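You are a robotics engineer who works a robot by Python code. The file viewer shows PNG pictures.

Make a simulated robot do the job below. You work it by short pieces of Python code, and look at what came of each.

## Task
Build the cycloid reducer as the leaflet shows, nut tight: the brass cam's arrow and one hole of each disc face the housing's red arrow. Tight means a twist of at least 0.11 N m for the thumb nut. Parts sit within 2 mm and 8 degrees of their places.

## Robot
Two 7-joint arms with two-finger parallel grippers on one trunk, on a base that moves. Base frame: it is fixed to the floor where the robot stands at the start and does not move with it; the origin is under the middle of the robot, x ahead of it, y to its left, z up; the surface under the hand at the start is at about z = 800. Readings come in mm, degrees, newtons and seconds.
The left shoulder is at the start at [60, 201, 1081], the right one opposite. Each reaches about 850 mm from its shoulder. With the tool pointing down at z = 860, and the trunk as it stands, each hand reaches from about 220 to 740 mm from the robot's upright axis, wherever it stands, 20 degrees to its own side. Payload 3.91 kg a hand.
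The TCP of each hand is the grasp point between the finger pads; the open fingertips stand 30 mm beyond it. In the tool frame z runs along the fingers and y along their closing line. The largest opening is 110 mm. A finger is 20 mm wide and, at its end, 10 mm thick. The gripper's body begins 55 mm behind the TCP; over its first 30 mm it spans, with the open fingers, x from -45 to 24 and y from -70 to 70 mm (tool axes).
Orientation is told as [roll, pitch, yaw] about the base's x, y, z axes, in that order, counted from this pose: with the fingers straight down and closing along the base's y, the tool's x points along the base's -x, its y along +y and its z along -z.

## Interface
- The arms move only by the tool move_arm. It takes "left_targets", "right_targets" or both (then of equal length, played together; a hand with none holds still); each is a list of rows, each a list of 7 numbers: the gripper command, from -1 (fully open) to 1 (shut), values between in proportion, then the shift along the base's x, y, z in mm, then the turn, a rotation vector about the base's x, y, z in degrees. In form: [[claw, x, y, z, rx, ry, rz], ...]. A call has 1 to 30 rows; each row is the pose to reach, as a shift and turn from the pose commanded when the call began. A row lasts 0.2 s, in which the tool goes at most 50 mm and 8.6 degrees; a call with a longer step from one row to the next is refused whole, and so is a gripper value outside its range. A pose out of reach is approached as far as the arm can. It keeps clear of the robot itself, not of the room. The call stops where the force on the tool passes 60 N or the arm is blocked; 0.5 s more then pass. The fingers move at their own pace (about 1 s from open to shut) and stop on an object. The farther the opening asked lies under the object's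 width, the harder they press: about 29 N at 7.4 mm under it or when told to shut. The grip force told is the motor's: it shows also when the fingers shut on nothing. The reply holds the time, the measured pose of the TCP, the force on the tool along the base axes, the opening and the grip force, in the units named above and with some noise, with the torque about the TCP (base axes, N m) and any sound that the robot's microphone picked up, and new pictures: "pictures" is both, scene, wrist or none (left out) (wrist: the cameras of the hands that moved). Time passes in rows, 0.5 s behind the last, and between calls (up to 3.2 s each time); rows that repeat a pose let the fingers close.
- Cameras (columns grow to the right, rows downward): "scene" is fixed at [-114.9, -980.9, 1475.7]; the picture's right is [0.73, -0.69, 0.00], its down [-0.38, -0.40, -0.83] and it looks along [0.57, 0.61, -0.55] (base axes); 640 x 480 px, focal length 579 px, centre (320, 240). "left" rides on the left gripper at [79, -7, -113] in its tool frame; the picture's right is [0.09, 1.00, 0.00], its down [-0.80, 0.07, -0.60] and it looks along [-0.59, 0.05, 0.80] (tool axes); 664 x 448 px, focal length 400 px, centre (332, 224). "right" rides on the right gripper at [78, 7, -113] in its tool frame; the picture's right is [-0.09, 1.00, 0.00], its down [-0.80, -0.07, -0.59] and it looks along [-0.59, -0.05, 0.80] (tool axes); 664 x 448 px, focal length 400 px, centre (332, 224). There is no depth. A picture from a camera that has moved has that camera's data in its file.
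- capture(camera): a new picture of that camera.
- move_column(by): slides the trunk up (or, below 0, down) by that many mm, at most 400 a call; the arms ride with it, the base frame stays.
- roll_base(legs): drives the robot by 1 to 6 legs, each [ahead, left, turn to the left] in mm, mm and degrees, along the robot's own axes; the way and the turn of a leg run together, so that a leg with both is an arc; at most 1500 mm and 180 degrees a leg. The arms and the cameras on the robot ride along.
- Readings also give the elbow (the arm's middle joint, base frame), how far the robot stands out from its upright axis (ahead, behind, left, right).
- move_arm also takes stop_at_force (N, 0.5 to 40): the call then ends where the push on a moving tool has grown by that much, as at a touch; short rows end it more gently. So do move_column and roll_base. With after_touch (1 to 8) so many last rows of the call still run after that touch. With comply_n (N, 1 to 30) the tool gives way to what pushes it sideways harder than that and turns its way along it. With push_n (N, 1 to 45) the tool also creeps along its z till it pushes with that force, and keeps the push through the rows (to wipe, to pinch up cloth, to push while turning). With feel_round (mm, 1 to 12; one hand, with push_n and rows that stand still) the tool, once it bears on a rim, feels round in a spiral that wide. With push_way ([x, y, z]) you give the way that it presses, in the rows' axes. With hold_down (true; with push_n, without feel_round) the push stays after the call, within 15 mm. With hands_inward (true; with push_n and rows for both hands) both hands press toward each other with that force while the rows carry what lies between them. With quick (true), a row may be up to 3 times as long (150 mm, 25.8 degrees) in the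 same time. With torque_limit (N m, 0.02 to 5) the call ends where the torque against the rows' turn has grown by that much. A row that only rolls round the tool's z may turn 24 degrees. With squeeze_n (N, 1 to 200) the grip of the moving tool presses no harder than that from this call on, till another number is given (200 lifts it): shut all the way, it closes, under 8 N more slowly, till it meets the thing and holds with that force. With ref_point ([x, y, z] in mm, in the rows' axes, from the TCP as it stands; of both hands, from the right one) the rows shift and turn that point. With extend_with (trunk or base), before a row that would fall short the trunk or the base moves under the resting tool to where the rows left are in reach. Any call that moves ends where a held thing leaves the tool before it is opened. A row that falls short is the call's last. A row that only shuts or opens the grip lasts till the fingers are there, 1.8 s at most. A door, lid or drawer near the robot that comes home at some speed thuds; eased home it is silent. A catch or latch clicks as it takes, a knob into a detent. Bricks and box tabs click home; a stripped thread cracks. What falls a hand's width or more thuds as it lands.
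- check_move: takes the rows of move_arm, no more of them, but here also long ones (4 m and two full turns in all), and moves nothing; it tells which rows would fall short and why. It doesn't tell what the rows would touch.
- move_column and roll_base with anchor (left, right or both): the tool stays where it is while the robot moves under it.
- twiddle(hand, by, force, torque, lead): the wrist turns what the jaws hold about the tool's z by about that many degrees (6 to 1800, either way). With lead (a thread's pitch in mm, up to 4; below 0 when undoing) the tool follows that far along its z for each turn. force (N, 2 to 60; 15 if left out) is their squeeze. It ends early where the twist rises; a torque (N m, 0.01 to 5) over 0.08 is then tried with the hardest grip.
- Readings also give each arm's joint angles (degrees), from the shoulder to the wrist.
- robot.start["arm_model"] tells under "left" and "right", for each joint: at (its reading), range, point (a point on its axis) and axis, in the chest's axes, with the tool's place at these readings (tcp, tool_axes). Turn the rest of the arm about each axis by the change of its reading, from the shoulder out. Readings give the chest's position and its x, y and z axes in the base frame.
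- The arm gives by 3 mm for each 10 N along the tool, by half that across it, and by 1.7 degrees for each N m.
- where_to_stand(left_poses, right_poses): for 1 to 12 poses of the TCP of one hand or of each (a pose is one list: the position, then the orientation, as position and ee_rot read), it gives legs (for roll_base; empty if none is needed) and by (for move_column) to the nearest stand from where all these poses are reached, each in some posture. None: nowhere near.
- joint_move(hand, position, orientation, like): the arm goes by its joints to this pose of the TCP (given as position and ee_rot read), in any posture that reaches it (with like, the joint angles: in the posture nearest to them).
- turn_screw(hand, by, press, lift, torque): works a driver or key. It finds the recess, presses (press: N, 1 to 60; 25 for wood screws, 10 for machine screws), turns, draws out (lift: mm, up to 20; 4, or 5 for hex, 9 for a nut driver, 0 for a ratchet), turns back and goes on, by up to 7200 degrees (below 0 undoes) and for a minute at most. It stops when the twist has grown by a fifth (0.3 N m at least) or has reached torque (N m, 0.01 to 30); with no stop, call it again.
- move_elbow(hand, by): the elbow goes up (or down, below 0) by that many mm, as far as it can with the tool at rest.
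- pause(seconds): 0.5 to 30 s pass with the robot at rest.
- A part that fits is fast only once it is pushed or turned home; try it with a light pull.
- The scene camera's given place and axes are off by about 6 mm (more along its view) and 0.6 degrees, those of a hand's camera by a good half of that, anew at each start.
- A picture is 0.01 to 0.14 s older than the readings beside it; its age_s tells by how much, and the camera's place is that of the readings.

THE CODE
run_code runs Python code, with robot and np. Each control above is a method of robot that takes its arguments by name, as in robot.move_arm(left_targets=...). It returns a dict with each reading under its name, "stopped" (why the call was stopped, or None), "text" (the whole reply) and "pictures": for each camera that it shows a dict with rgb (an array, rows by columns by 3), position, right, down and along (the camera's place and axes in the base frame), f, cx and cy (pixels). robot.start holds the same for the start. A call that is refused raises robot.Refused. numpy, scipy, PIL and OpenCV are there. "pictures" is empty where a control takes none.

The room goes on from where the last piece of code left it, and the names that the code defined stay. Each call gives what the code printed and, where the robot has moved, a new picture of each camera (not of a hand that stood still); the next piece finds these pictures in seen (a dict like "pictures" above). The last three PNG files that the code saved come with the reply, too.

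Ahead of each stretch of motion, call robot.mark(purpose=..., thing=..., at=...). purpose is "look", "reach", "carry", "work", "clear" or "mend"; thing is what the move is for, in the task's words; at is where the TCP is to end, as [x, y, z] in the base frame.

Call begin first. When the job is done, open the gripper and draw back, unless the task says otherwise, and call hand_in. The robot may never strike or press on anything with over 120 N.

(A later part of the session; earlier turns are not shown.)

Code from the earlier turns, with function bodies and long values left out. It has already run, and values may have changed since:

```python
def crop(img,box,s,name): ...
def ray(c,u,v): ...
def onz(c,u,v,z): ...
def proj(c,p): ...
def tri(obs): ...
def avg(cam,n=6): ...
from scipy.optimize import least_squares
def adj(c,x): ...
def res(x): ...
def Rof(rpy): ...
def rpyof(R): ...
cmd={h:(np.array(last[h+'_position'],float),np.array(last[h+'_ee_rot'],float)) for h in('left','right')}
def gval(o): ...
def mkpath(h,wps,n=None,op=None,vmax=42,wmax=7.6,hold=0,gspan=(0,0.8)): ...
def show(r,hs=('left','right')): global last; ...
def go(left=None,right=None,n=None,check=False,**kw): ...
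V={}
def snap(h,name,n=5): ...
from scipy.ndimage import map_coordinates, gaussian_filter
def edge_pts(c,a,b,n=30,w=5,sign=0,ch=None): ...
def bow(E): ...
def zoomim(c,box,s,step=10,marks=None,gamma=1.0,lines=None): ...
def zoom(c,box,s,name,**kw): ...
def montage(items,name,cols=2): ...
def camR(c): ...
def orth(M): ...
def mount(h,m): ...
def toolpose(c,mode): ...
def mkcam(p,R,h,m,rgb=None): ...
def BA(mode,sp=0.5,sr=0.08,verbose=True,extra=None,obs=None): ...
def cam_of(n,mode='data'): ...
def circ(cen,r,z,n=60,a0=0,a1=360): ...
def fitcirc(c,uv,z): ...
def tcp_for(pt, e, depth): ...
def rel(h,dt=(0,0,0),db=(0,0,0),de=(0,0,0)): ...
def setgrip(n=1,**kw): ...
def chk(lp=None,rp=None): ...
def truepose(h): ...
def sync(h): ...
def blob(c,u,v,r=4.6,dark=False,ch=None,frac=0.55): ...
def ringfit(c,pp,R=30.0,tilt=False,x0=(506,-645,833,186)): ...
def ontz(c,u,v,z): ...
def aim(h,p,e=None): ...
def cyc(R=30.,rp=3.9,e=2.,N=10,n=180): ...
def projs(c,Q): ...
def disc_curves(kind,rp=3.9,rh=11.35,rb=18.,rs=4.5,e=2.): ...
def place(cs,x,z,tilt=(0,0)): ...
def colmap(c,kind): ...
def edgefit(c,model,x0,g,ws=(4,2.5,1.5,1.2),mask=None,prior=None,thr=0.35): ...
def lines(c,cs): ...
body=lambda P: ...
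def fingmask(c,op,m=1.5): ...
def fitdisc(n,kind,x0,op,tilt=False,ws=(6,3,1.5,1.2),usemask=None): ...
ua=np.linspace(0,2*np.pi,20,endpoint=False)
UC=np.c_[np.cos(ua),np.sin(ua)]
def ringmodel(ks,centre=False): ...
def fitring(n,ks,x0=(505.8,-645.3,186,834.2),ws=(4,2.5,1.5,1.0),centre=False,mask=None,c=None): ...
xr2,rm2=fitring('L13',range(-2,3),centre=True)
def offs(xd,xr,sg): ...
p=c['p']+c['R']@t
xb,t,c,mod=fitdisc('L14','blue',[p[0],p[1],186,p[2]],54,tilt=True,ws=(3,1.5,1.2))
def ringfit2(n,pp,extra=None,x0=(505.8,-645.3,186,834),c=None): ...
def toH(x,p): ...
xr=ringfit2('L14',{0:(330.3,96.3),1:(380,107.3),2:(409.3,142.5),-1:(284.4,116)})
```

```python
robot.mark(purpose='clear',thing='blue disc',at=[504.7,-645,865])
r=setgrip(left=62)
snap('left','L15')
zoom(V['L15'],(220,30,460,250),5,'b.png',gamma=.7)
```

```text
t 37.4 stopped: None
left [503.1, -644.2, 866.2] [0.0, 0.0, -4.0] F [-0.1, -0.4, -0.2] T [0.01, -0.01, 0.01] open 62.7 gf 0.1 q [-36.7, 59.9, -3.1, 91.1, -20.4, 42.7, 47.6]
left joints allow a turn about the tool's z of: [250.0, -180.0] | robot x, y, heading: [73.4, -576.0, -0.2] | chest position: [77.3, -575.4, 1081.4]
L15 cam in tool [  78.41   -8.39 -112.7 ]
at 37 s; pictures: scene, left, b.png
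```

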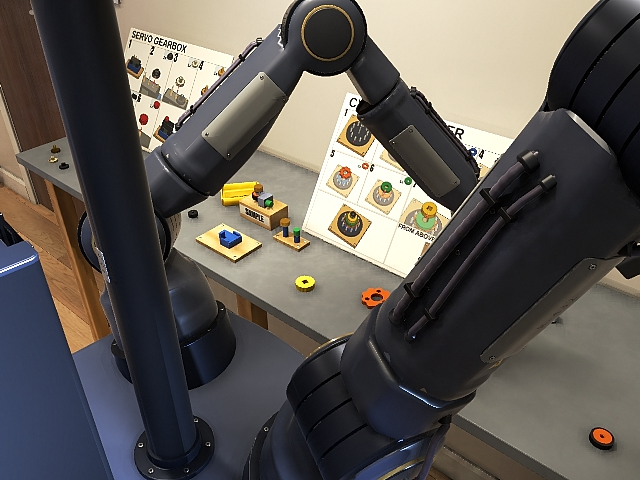

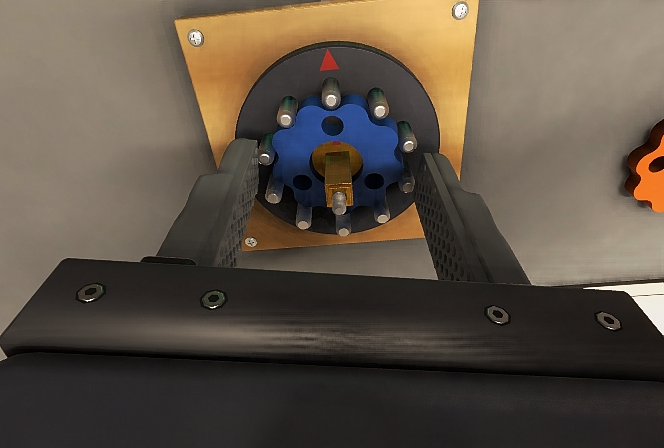

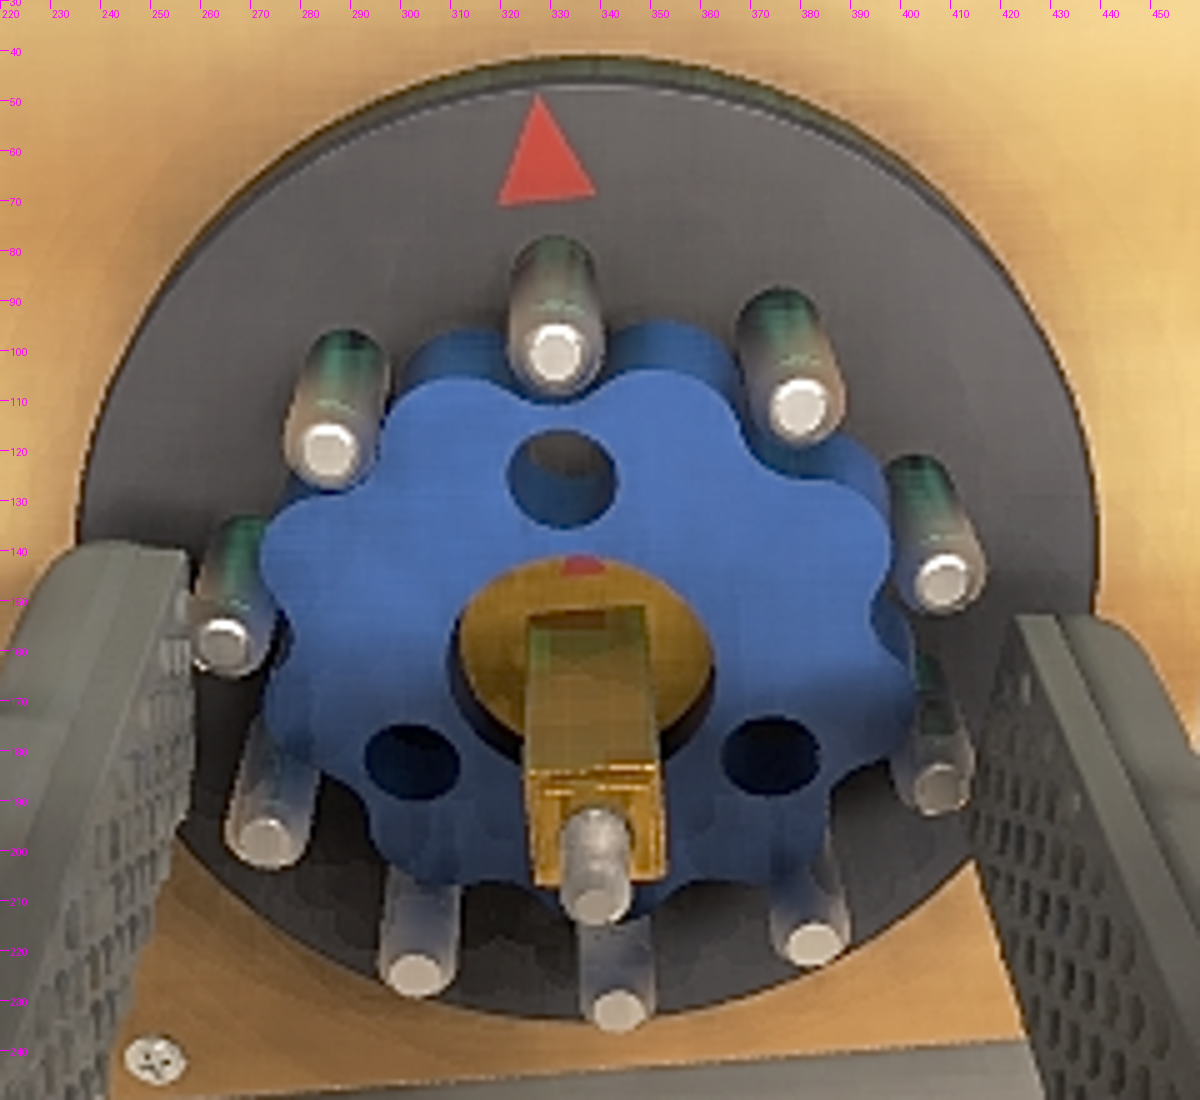

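```python
snap('left','L16')
c=cam_of('L16')
zoom(V['L16'],(220,30,460,250),5,'a.png',gamma=.7)
pp15={0:(331,100.5),1:(380.2,111.6),2:(408.7,146),3:(408.3,187.5),4:(383,218.6),5:(343.8,232),-4:(302.8,224.5),-3:(272.5,197.5),-2:(265,158.6),-1:(285.4,120)}
xr=ringfit2('L15',pp15)
for n in('L15','L16'):
    xb,t,c,mod=fitdisc(n,'blue',[xr[0]-2,xr[1]-.2,186,828],62,tilt=True,ws=(8,5,3,1.5,1.2)); offs(xb,xr,1)
zoom(c,(220,30,460,250),5,'b.png',lines=lines(c,mod(xb)),gamma=.7)
```

```text
L16 cam in tool [  78.41   -8.39 -112.7 ]
L15 ring [ 505.6  -645.23  186.    834.67] res [ 0.2  0.   0.  -0.2  0.4  0.3 -0.2 -0.3 -0.4 -0.2 -0.2 -0.2  0.2  0.   0.3  0.5 -0.6  0.1  0.2 -0. ] in tool [-2.64  0.26 31.09]
L15 blue [ 504.93 -645.93  185.44  828.63    5.19    7.13] rms 0.21 198 in tool [-2.03 -0.49 37.13] rel yaw 189.43
need shift [-1.32  0.49] turn 0.57 disc top over pin tops -6.04
L16 blue [ 504.92 -645.92  185.44  828.62    5.17    7.21] rms 0.21 200 in tool [-2.02 -0.49 37.14] rel yaw 189.43
need shift [-1.31  0.48] turn 0.56 disc top over pin tops -6.05
at 37 s; pictures: a.png, b.png
```

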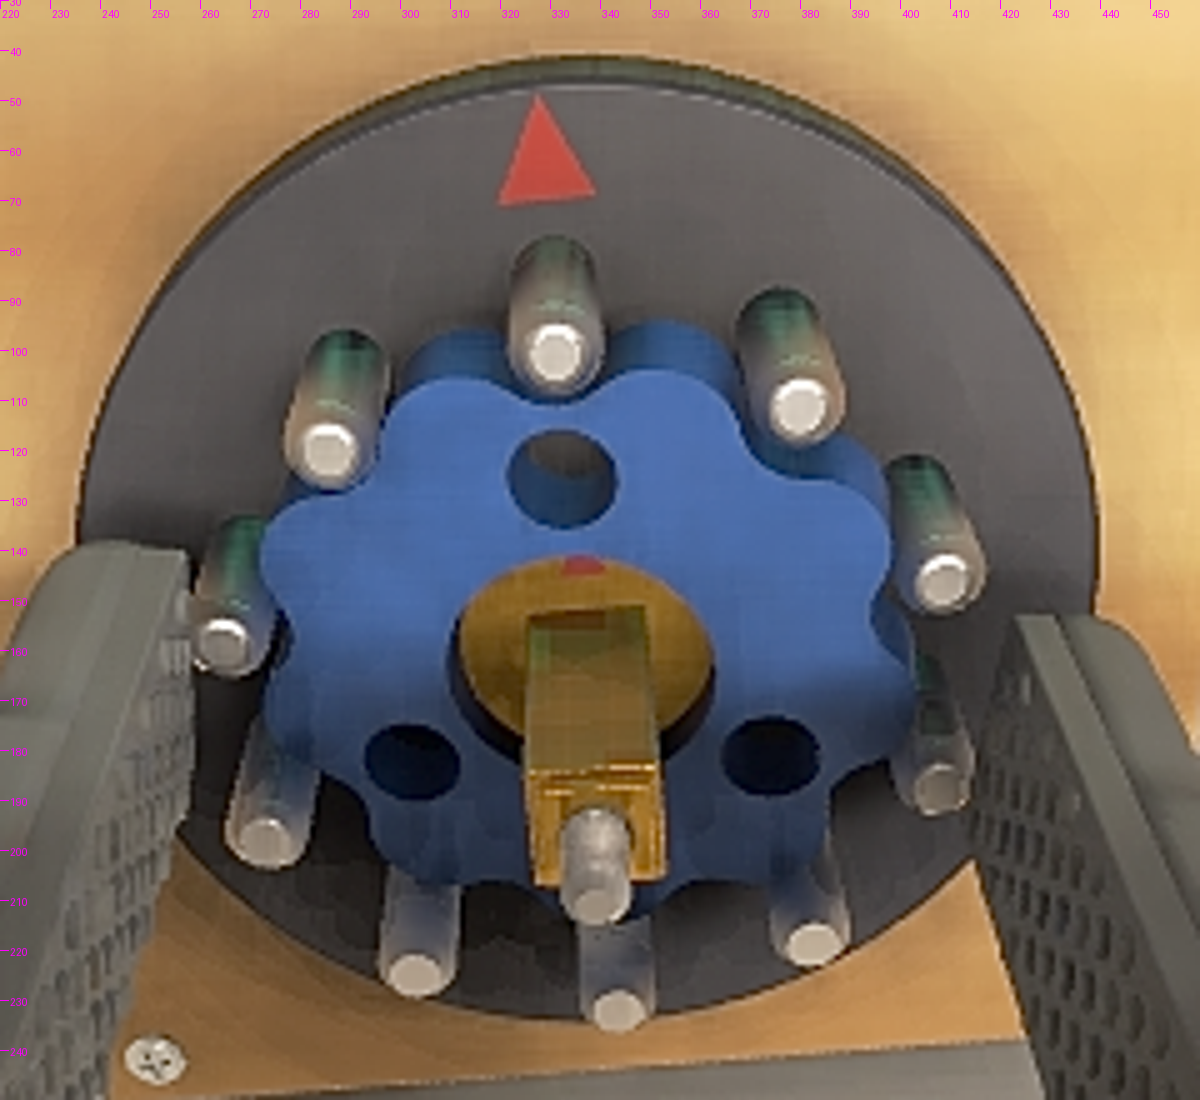

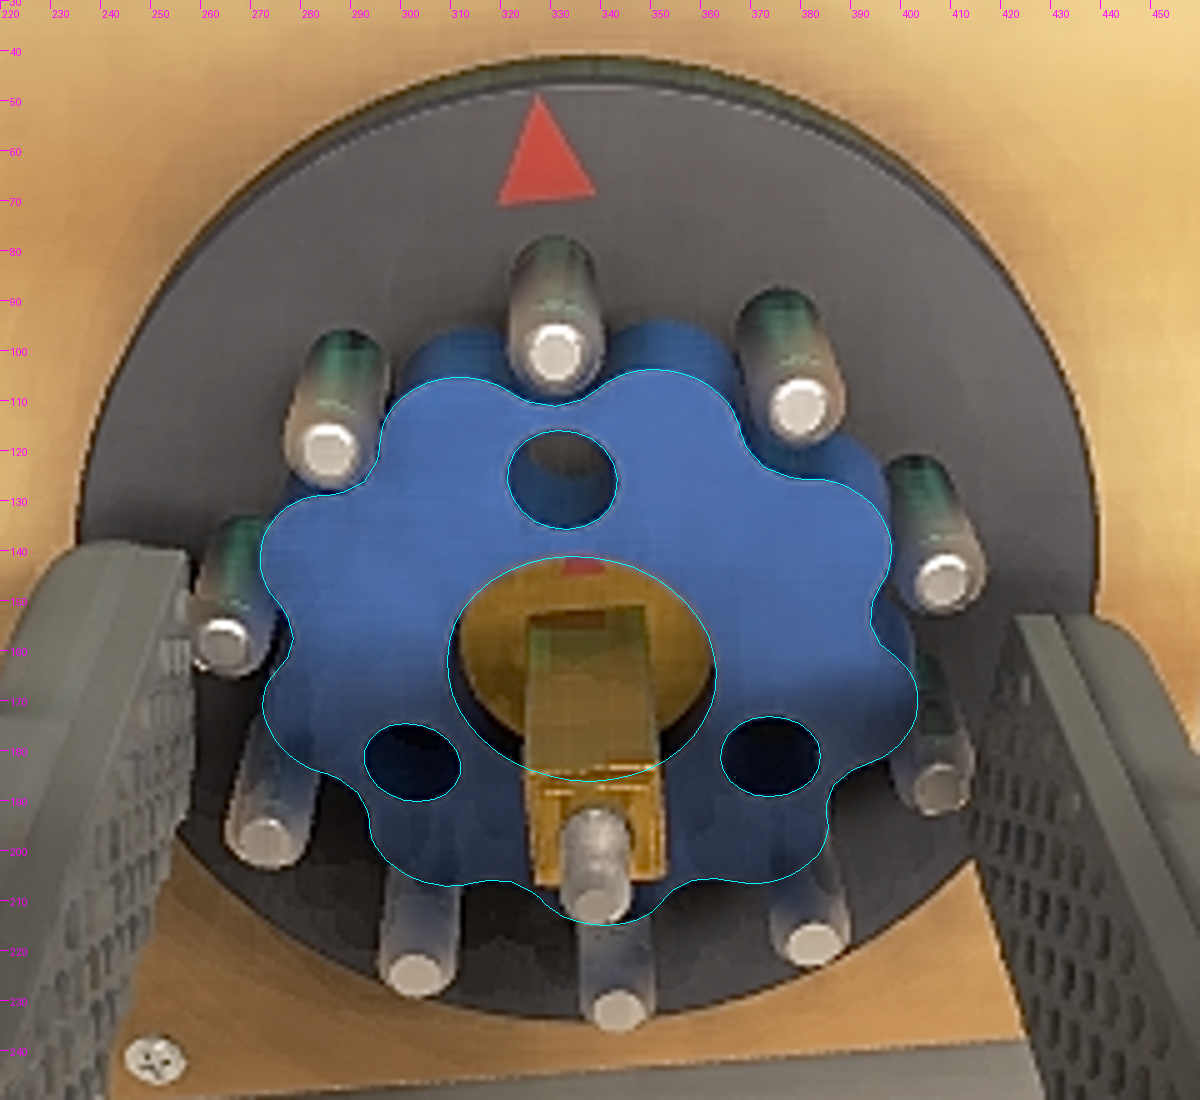

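```python
cmd['left']=(np.array([503.2,-645.2,865.7]),np.array([0,0,-4.0]))
robot.mark(purpose='mend',thing='blue disc, pressed level onto the cam',at=[505.8,-645.2,854])
c=cam_of('L16'); d=c['R']@np.array([-2.64,0.26,0])
p0=cmd['left'][0]+[d[0],d[1],0]
r=go(left=dict(wps=[(cmd['left'][0]+[0.5,0,4],(0,0,0)),(p0+[0,0,4],(0,0,29))],op=18,gspan=(0.15,0.9)))
r=go(left=dict(wps=[(p0+[0,0,-13],(0,0,29))],vmax=3),stop_at_force=7)
print(truepose('left'))
snap('left','L17')
zoom(V['L17'],(210,20,470,260),5,'a.png',gamma=.7)
```

```text
t 39.0 stopped: None
left [506.0, -643.5, 869.0] [0.2, 0.1, 29.1] F [-0.7, -0.1, 0.1] T [0.0, 0.0, -0.03] open 18.3 gf 0.0 q [-41.8, 60.2, -10.8, 90.4, -10.2, 42.2, 72.8]
left joints allow a turn about the tool's z of: [280.0, -150.0] | robot x, y, heading: [73.5, -576.0, -0.2] | chest position: [77.4, -575.4, 1081.4]
left err [ 0.15  1.62 -0.7 ] [0.2 0.1 0.1]
t 41.3 stopped: stopped in row 8 (left hand): the force on the tool changed by as much as was asked; the commanded pose now lies on the row's line, as far along as the tool got
left [504.6, -644.1, 855.3] [0.2, 0.0, 28.8] F [0.3, -0.1, 0.2] T [-0.01, 0.0, -0.01] open 18.3 gf 0.0 q [-41.5, 62.0, -10.9, 90.2, -10.2, 40.6, 72.8]
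left joints allow a turn about the tool's z of: [280.0, -150.0] | robot x, y, heading: [73.5, -576.0, -0.2] | chest position: [77.4, -575.4, 1081.4] | stopped in row 8 (left hand): the force on the tool changed by as much as was asked; the commanded pose now lies on the row's line, as far along as the tool got
left err [0. 0. 0.] [0. 0. 0.]
(array([ 506.12, -645.75,  855.29]), array([ 0.13,  0.09, 28.81]))
L17 cam in tool [  77.89   -9.05 -113.13]
at 41 s; pictures: scene, left, a.png
```

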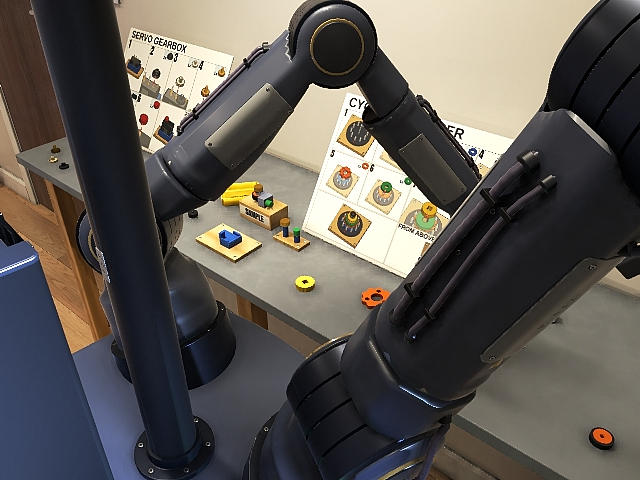

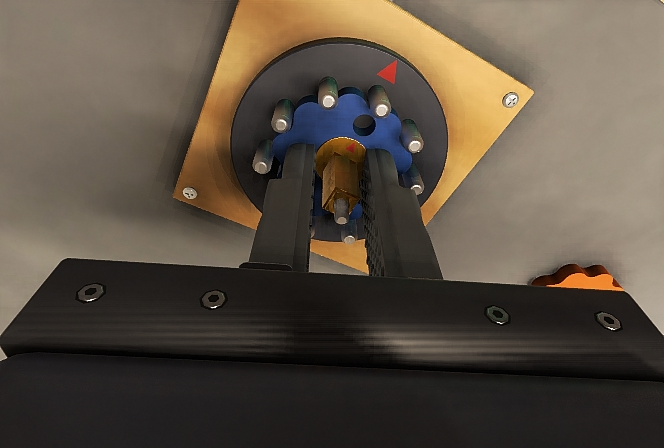

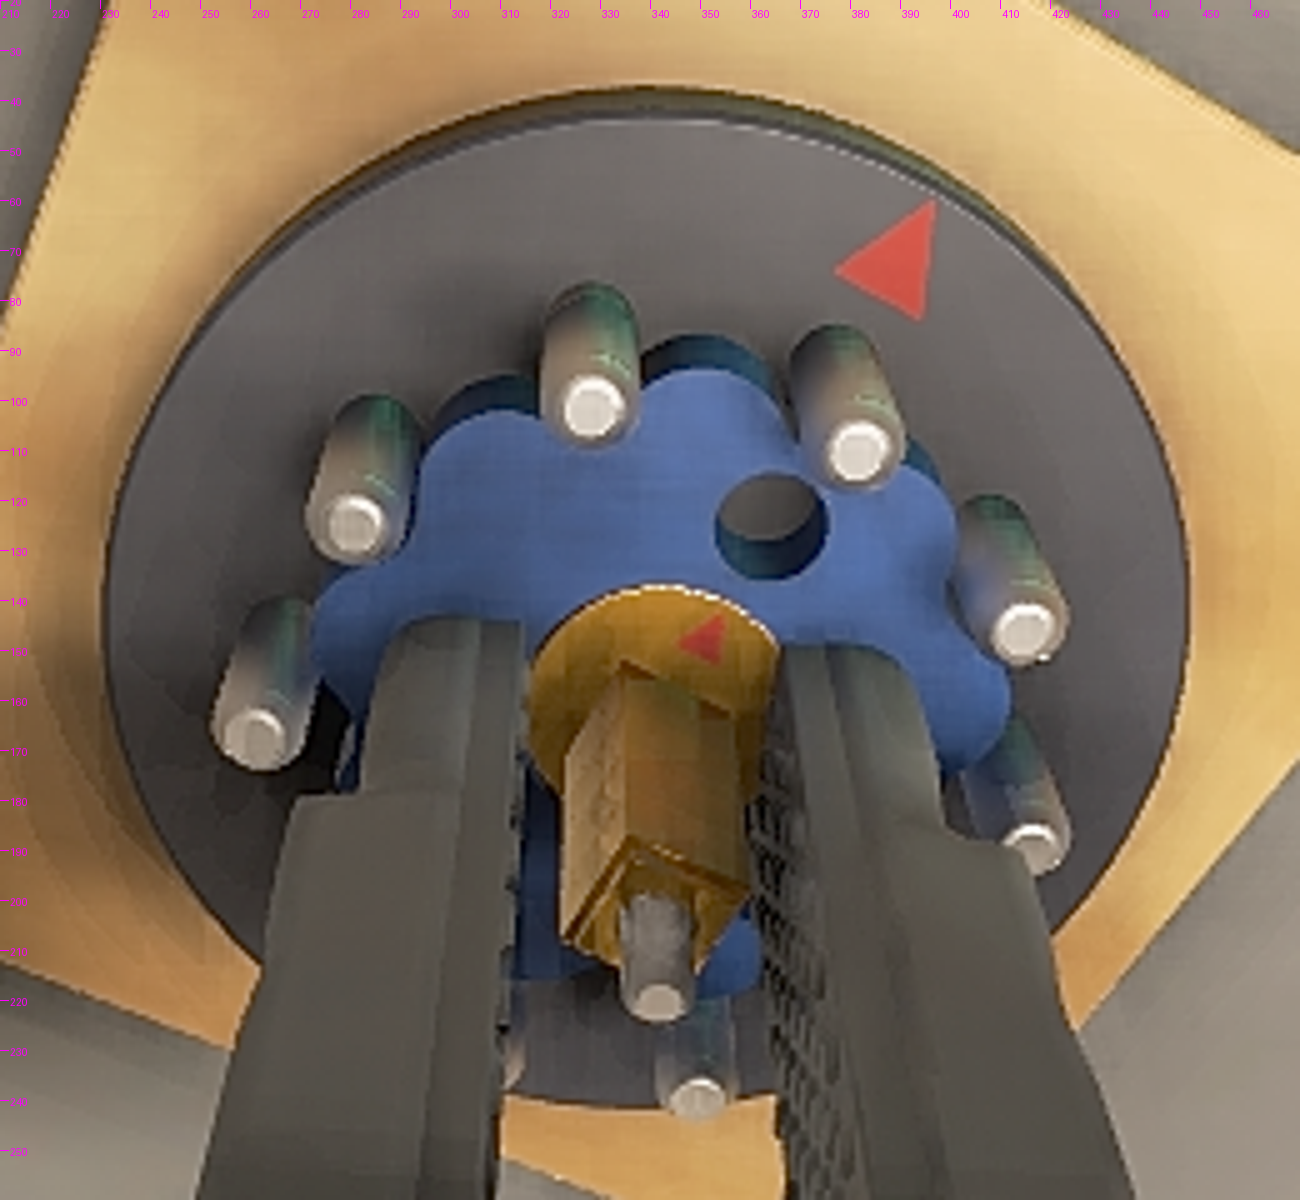

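```python
xr=ringfit2('L17',{0:(381.7,110),1:(415,146.5),-1:(328.6,101.5),-2:(281,124.5),-3:(261.7,167.3),4:(349.8,239.2)})
xb,t,c,mod=fitdisc('L17','blue',[xr[0]-2,xr[1]-.2,186,824],18,tilt=True,ws=(5,3,1.5,1.2)); offs(xb,xr,1)
xb,t,c,mod=fitdisc('L17','blue',[xr[0]-2,xr[1]-.2,186,824],18,tilt=False,ws=(5,3,1.5,1.2)); offs(xb,xr,1)
ang=lambda a:round(float(np.degrees(np.arctan2(a[1],a[0]))),1)
zc=xb[3]
A,B_,C_=[onz(c,u,v,zc) for u,v in((334.4,151.7),(356.3,162.7),(322.8,170))]
print('base edges',ang(B_-A),ang(C_-A),np.linalg.norm(B_-A),toH(xr,(B_+C_)/2))
A,B_,C_=[onz(c,u,v,zc+26.5) for u,v in((335.7,187.3),(359.9,197.3),(322,208))]
print('top edges',ang(B_-A),ang(C_-A),np.linalg.norm(B_-A),toH(xr,(B_+C_)/2))
a=toH(xr,onz(c,354.5,142.3,zc)); print('arrow tip',a,ang(a))
print('cam disc',toH(xr,np.r_[fitcirc(c,[(316,153),(325,142.3),(341,136.8),(357,141),(365.5,149.5),(316,166)],zc)[0][:2],zc]))
print('pin tip',[(dz,toH(xr,onz(c,341.6,220,xr[3]+dz))) for dz in(26,27,28)])
snap('right','R7')
zoom(V['R7'],(295,130,375,210),12,'a.png',gamma=.6,step=5)
zoom(V['R4'],(295,130,375,210),12,'b.png',gamma=.6,step=5)
```

```text
L17 ring [ 505.13 -645.43  185.95  834.14] res [ 0.2  0.4 -0.  -0.5 -0.1  0.   0.1  0.4 -0.2 -0.5  0.   0.2] in tool [ 0.69  0.71 21.15]
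L17 blue [ 503.99 -645.44  185.79  823.8     0.18    0.15] rms 0.32 114 in tool [ 1.67  1.24 31.49] rel yaw 156.97
need shift [-0.85 -0.2 ] turn 0.17 disc top over pin tops -10.34
L17 blue [ 503.98 -645.46  185.71  823.87] rms 0.33 115 in tool [ 1.69  1.22 31.43] rel yaw 156.89
need shift [-0.84 -0.18] turn 0.25 disc top over pin tops -10.27
base edges 94.7 3.6 10.031583069254024 [ -0.34  -0.   -10.27]
top edges 97.9 4.0 9.325167184672999 [-0.54 -0.07 16.23]
arrow tip [ 11.56  -0.24 -10.27] -1.2
cam disc [  1.98   0.26 -10.27]
pin tip [(26, array([-0.91, -0.34, 26.  ])), (27, array([-0.29,  0.02, 27.  ])), (28, array([ 0.32,  0.38, 28.  ]))]
R7 cam in tool [  78.67    7.32 -112.51]
at 41 s; pictures: a.png, b.png
```

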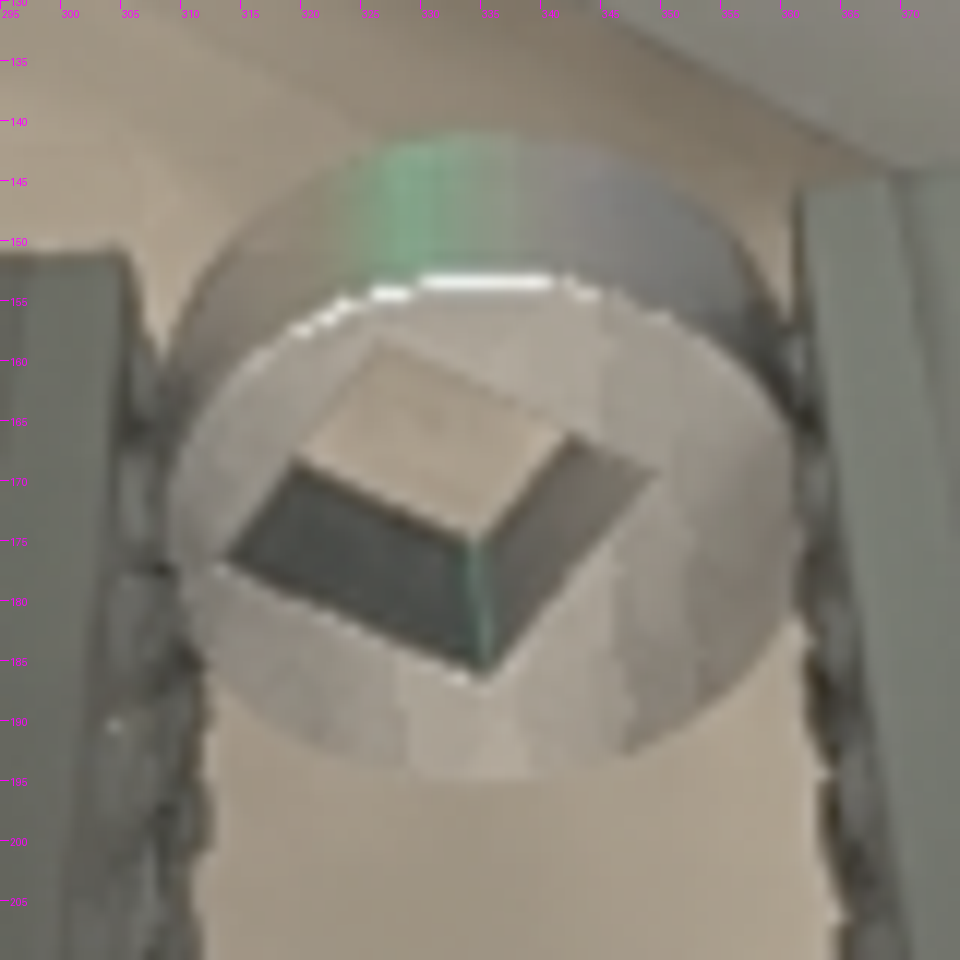

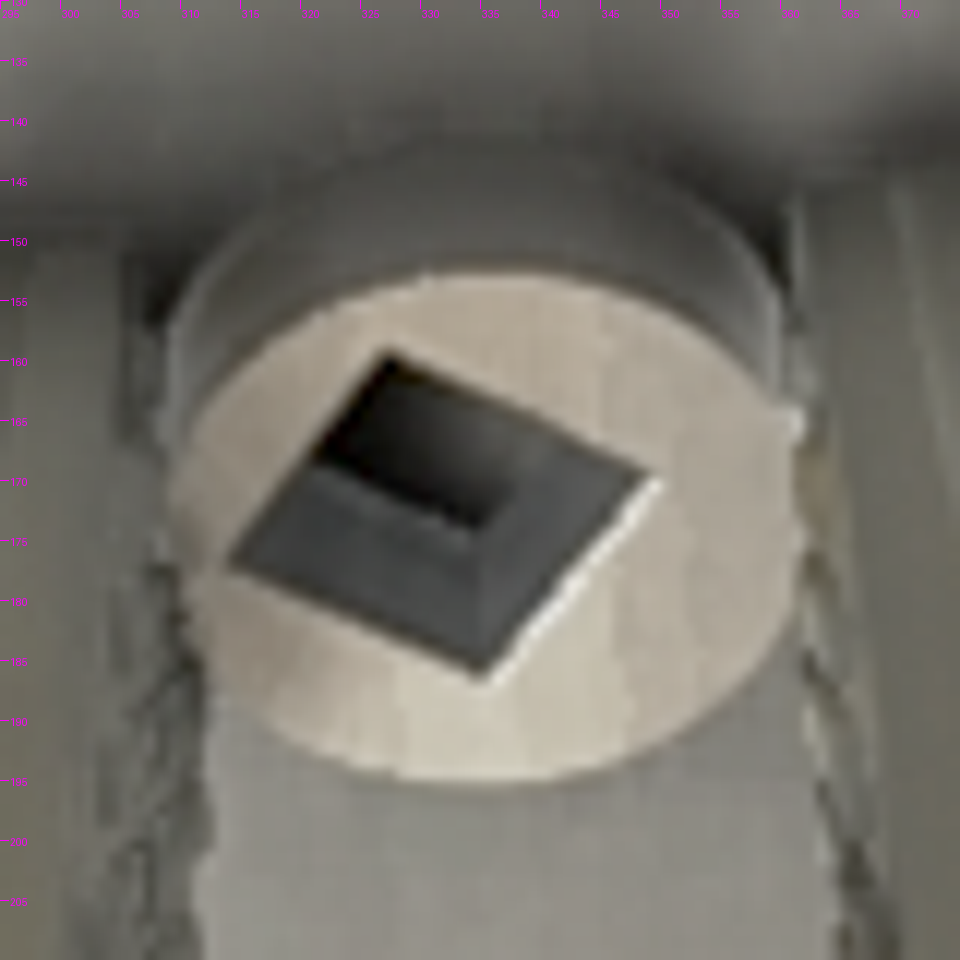

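```python
c=cam_of('R4')
sq4=[(327.2,158.7),(349.9,169.6),(335.5,186.7),(313.5,176.5)]
def sqpts(cen,a,s,z): return np.array([[cen[0]+s/np.sqrt(2)*np.cos(np.radians(a+45+90*i)),cen[1]+s/np.sqrt(2)*np.sin(np.radians(a+45+90*i)),z] for i in range(4)])
def sqcurve(cen,a,s,z,n=8):
    Q=sqpts(cen,a,s,z); return np.array([Q[i]+(Q[(i+1)%4]-Q[i])*f for i in range(4) for f in np.linspace(0.15,0.85,n)])
def steelmod(x):  # hole centre x,y, heading, z, hole side, radius
    a=np.radians(x[2]); return [circ(x[:2]+2*np.array([np.cos(a),np.sin(a)]),x[5],x[3],41)[:-1],sqcurve(x[:2],x[2],x[4],x[3])[::-1]]
for n,op in(('R2',42),('R3',34),('R4',21)):
    c=cam_of(n)
    x,e,k=edgefit(c,steelmod,[667.3,-149.4,-31,806,10.6,11],colmap(c,'grey'),ws=(5,3,1.5,1),mask=fingmask(c,op,1),prior=lambda y:[(y[5]-11)/.01])
    print(n,x,e,k,'hole top in tool',c['R'].T@(x[[0,1,3]]-c['p']),'tool',c['p'],rpyof(c['R']))
xs4=x; c4=c
zoom(c,(295,130,375,210),12,'a.png',gamma=.6,step=5,lines=lines(c,steelmod(x)))
print('thick',[(dz,onz(cam_of('R5'),0,0,0)[2]) for dz in()])
cc=dict(c); 
for th in(6,6.5,7,7.5): print(th,projs(c,circ(x[:2]+2*np.array([np.cos(np.radians(x[2])),np.sin(np.radians(x[2]))]),11,x[3]-th,200))[:,1].min())
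```

```text
R2 [ 666.52 -148.51  -30.58  806.38   10.53   11.  ] 0.14 72 hole top in tool [ 0.55 -2.19 48.6 ] tool [ 668.02 -140.32  854.32] [ -0.23 -10.09 -83.71]
R3 [ 666.06 -149.32  -30.98  806.82   10.59   11.  ] 0.12 72 hole top in tool [ 0.99 -2.15 24.86] tool [ 667.89 -145.87  831.49] [ -0.1   -9.73 -83.72]
R4 [ 667.59 -149.88  -30.22  806.41   10.64   11.  ] 0.18 56 hole top in tool [ 1.02 -1.64 25.27] tool [ 668.85 -146.36  831.47] [  0.01  -9.97 -83.78]
thick []
6 143.86445109231863
6.5 143.1289815087922
7 142.39670498778574
7.5 141.6676007801804
at 41 s; pictures: a.png
```

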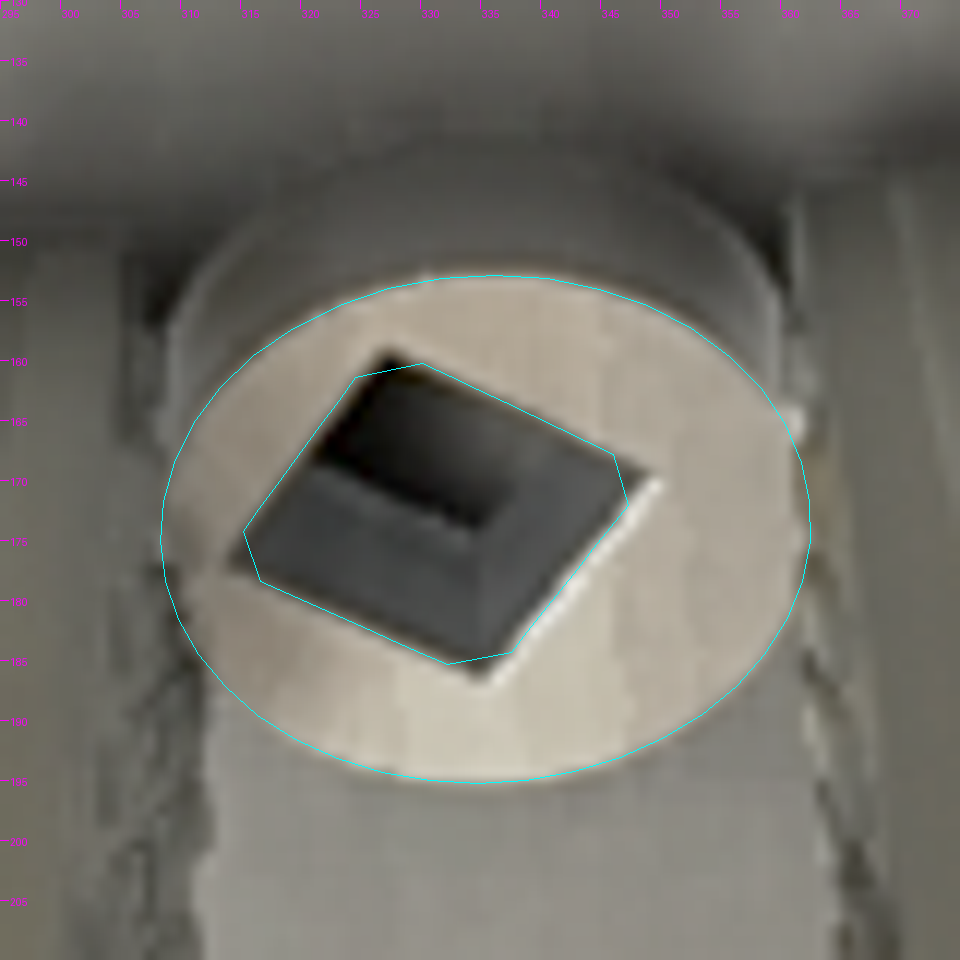

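```python
cmd['left']=(np.array([505.8,-645.2,855.2]),np.array([0,0,29.0]))
tS=np.array([1.02,-1.64,25.2]); eS=np.array([0,-9.95,-48.5])
pR=np.array([505.8,-645.2,889])-Rof(eS)@tS
Lw=dict(wps=[((505.8,-645.2,900),(0,0,29)),((508,-560,918),(0,0,14)),((512,-437,905),(0,0,0.3))],op=72,gspan=(0.3,0.9),vmax=32)
Rw=dict(wps=[((498,-860,1005),(0,-10,-47)),((501,-700,935),(0,-10,-48)),(pR,eS)],vmax=32)
go(left=Lw,right=Rw,check=True)
lr=mkpath('left',n=15,**Lw); rr=mkpath('right',n=15,**Rw)
print([round(float(np.linalg.norm((cmd['left'][0]+a[1:4]-cmd['right'][0]-b[1:4])[:2]))) for a,b in zip(lr,rr)])
```

```text
12 rows every row is in reach
[294, 279, 255, 233, 225, 225, 228, 226, 223, 219, 216, 212, 208, 206, 205]
at 41 s; pictures: scene
```

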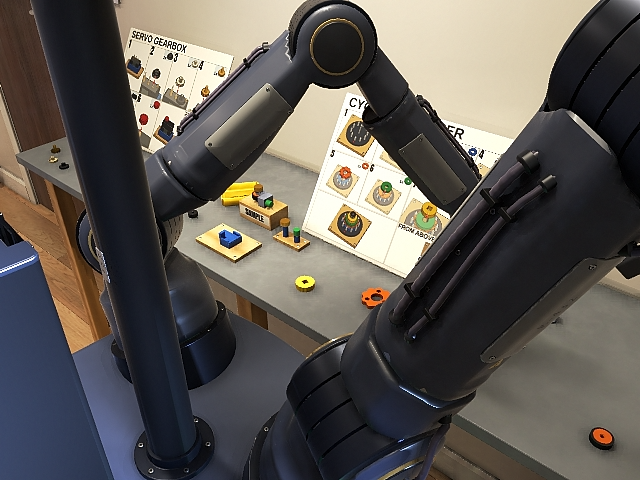

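```python
robot.mark(purpose='carry',thing='steel cam onto the square shaft',at=[503,-642,856])
r=go(left=Lw,right=Rw,n=14)
print(truepose('right'))
snap('right','R8');snap('left','L18')
zoom(V['R8'],(230,0,450,210),5,'a.png',gamma=.7)
```

```text
t 45.2 stopped: None
left [512.7, -437.2, 904.0] [-0.2, 0.2, 0.5] F [1.1, 0.5, -0.8] T [-0.03, 0.02, 0.0] open 72.0 gf 0.1 q [-17.4, 38.7, -9.0, 108.1, -22.1, 39.4, 28.5]
right [505.2, -641.2, 914.6] [0.3, -9.9, -48.6] F [0.4, 0.3, 0.1] T [-0.01, 0.0, 0.0] open 20.8 gf 29.1 q [-20.4, 42.3, 6.1, 108.5, -47.0, 45.8, 110.7]
left joints allow a turn about the tool's z of: [230.0, -210.0] | right joints allow a turn about the tool's z of: [150.0, -300.0] | robot x, y, heading: [73.4, -576.0, -0.2] | chest position: [77.5, -573.2, 1082.1]
left err [ 0.7 -0.2 -1. ] [-0.2  0.2  0.2]
right err [0.39 0.4  0.6 ] [ 0.3   0.05 -0.1 ]
(array([ 505.12, -641.09,  915.06]), array([  0.2 ,  -9.91, -48.5 ]))
R8 cam in tool [  78.49    7.04 -113.45]
L18 cam in tool [  78.05   -6.32 -114.31]
at 45 s; pictures: scene, right, left, a.png
```

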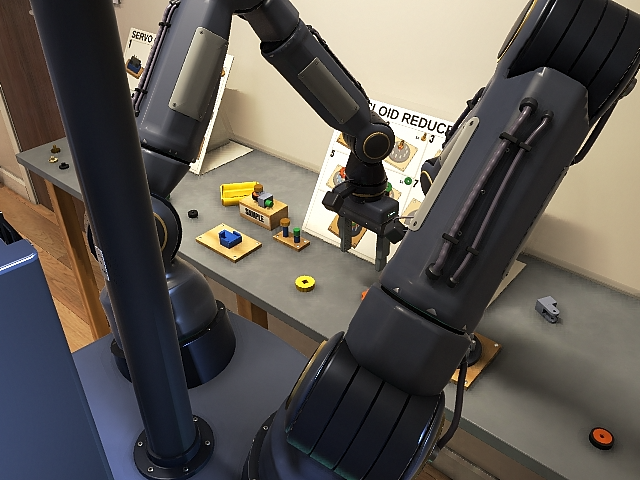

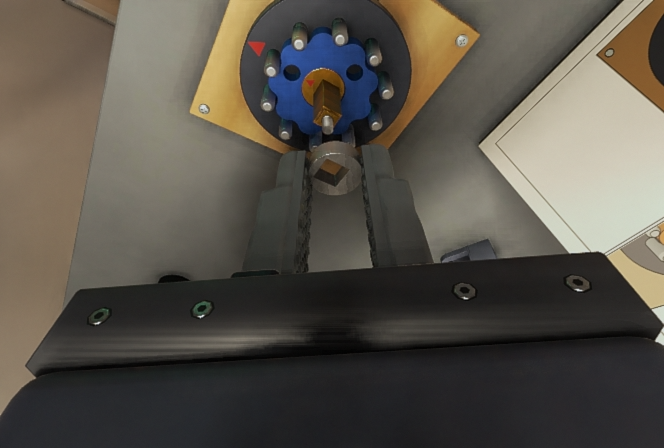

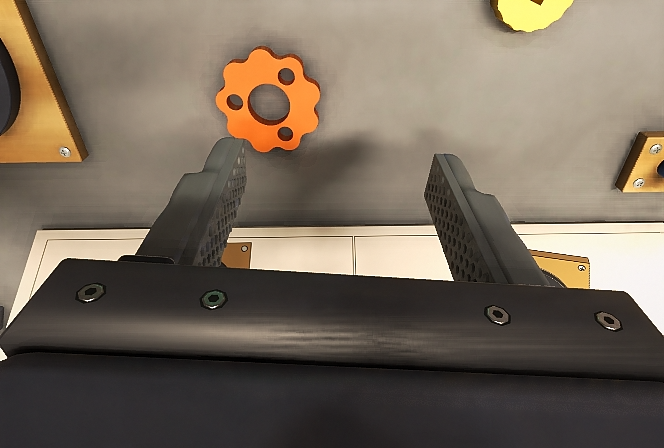

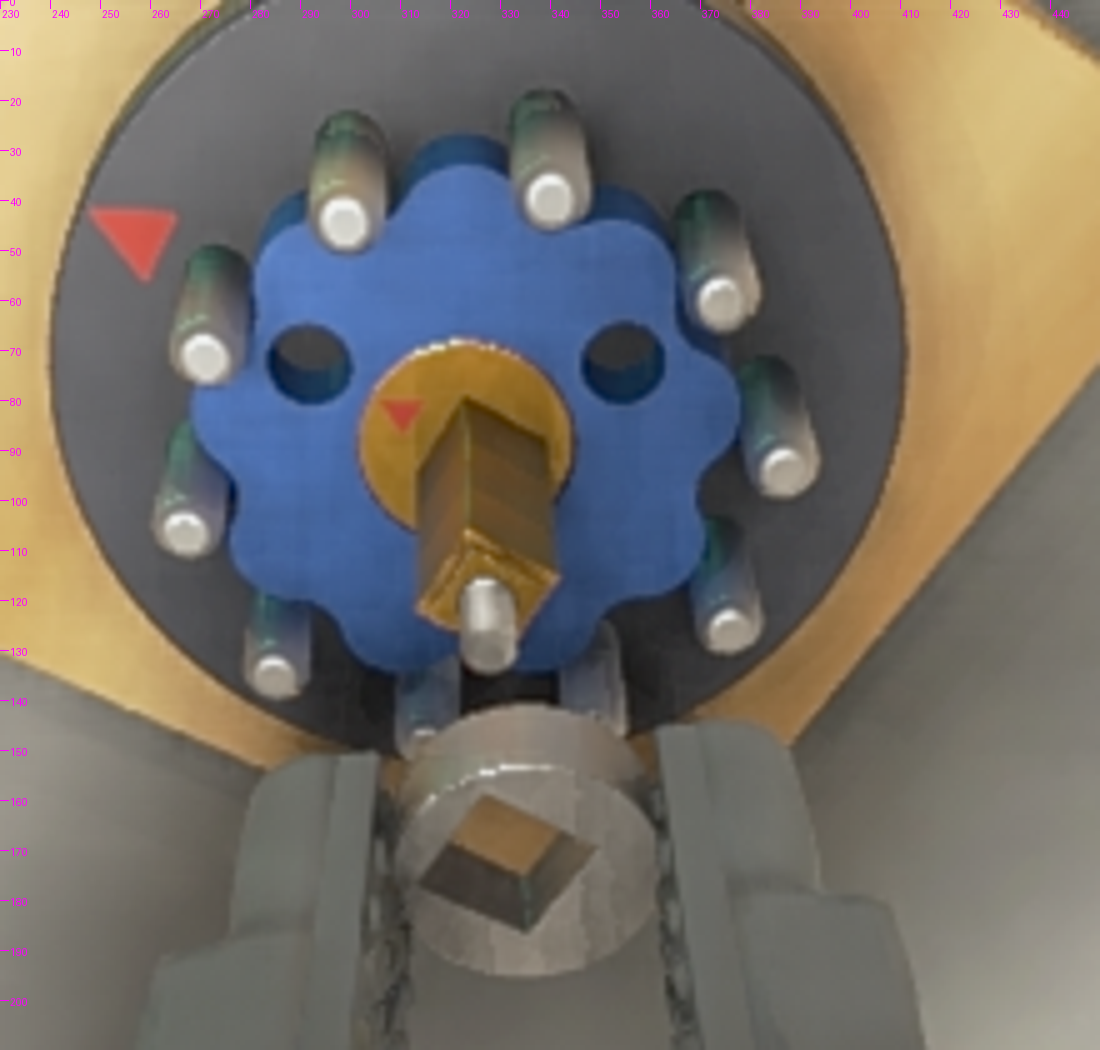

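```python
pp={0:(271,71.4),1:(298.8,44.6),2:(340,40),3:(374,59.6),4:(386.6,93.6),5:(376,125.4),-1:(267,106.3),-2:(284.6,135)}
xr=ringfit2('R8',pp)
xr_,rm=fitring('R8',list(pp),x0=xr)
xb,t,c,mod=fitdisc('R8','blue',[xr[0]-2,xr[1]-.2,186,824],21,tilt=True,ws=(5,3,1.5,1.2)); offs(xb,xr,1)
zoom(c,(300,70,355,140),15,'a.png',gamma=.7,step=5,lines=[projs(c,sqpts(xr[:2],5,10,z)[[0,1,2,3,0]]) for z in(xr[3]-10.3,xr[3]+16.3)]+lines(c,[circ(xr[:2],1.4,xr[3]+27.3)]))
zoom(c,(300,70,355,140),15,'b.png',gamma=.7,step=5)
hp=c['p']+c['R']@tS; print('hole top',hp,'shift needed',xr[:2]-hp[:2],xr_[:2]-hp[:2],'height over ring tops',hp[2]-xr[3])
```

```text
R8 ring [ 504.64 -644.3   186.23  833.82] res [-0.1  0.  -0.1 -0.2 -0.1 -0.3  0.1  0.3 -0.   0.  -0.2  0.2  0.1  0.1  0.3 -0.1] in tool [11.93 -2.77 80.38]
R8 ring [ 504.67 -644.33  186.14  834.14    2.2     1.6 ] rms 0.32 129 in tool [11.83 -2.76 80.07]
R8 blue [ 503.2  -644.59  186.01  824.53   -0.02   -0.12] rms 0.28 225 in tool [14.25 -4.07 89.39] rel yaw 234.51
need shift [-0.55  0.07] turn 0.23 disc top over pin tops -9.29
hole top [ 506.16 -644.61  890.05] shift needed [-1.53  0.32] [-1.49  0.29] height over ring tops 56.23630172715082
at 45 s; pictures: a.png, b.png
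```

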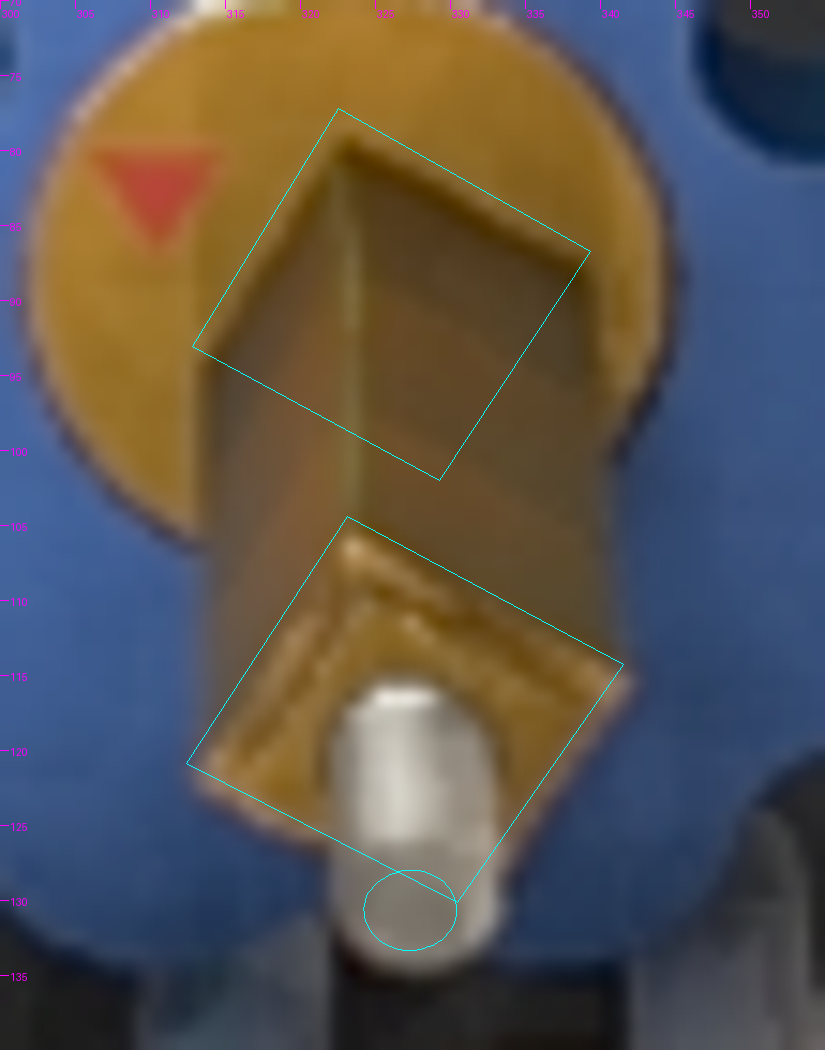

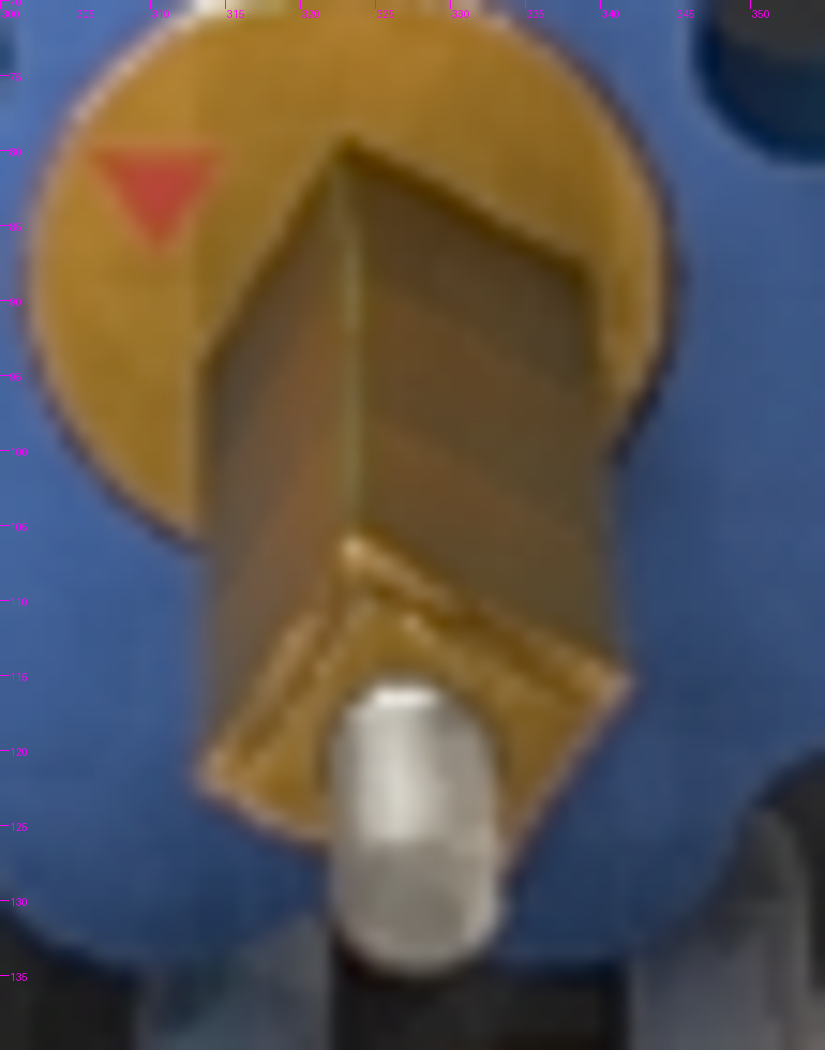

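```python
A,B_,C_=[onz(c,u,v,824.5) for u,v in((323,78.8),(339.7,87.6),(313.2,94.2))]
print('base',(B_+C_)/2,ang(B_-A),ang(C_-A),np.linalg.norm(B_-A),np.linalg.norm(C_-A)); sb=(B_+C_)/2
for z in(849.5,850.5,851.5):
    A,B_,C_=[onz(c,u,v,z) for u,v in((323.4,105.5),(342.3,115.3),(312.7,122))]
    print('top',z,(B_+C_)/2,ang(B_-A),ang(C_-A),np.linalg.norm(B_-A),np.linalg.norm(C_-A))
d=sb[:2]-hp[:2]; print(d)
dz=(852+2.0+7.3)-hp[2]
r=go(right=dict(wps=[rel('right',db=(d[0],d[1],dz*0.6),de=(-0.15,0,0)),rel('right',db=(d[0],d[1],dz),de=(-0.15,0,0))],vmax=8),stop_at_force=4)
snap('right','R9')
zoom(V['R9'],(220,20,450,230),5,'a.png',gamma=.7)
zoom(V['R9'],(295,115,375,205),11,'b.png',gamma=.6,step=5)
```

```text
base [ 504.79 -644.22  824.5 ] 6.7 -85.7 9.760696117082263 9.79506354030545
top 849.5 [ 505.38 -644.92  849.5 ] 5.7 -84.9 10.251116920786592 10.063776733047106
top 850.5 [ 505.01 -644.44  850.5 ] 5.7 -84.9 10.189697224479772 10.003479487837614
top 851.5 [ 504.64 -643.95  851.5 ] 5.7 -84.9 10.128277528172907 9.943182242628112
[-1.38  0.39]
t 46.9 stopped: None
right [503.8, -640.7, 885.2] [-0.4, -9.9, -48.4] F [0.4, -0.5, 1.3] T [-0.03, 0.0, 0.03] open 20.8 gf 29.0 q [-21.0, 46.4, 3.8, 108.8, -49.4, 42.0, 113.5]
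right joints allow a turn about the tool's z of: [150.0, -300.0] | robot x, y, heading: [73.4, -576.0, -0.2] | chest position: [77.6, -573.2, 1082.1]
right err [ 0.37  0.51 -0.04] [-0.25  0.05  0.1 ]
R9 cam in tool [  78.83    6.35 -111.97]
at 47 s; pictures: scene, right, a.png, b.png
```

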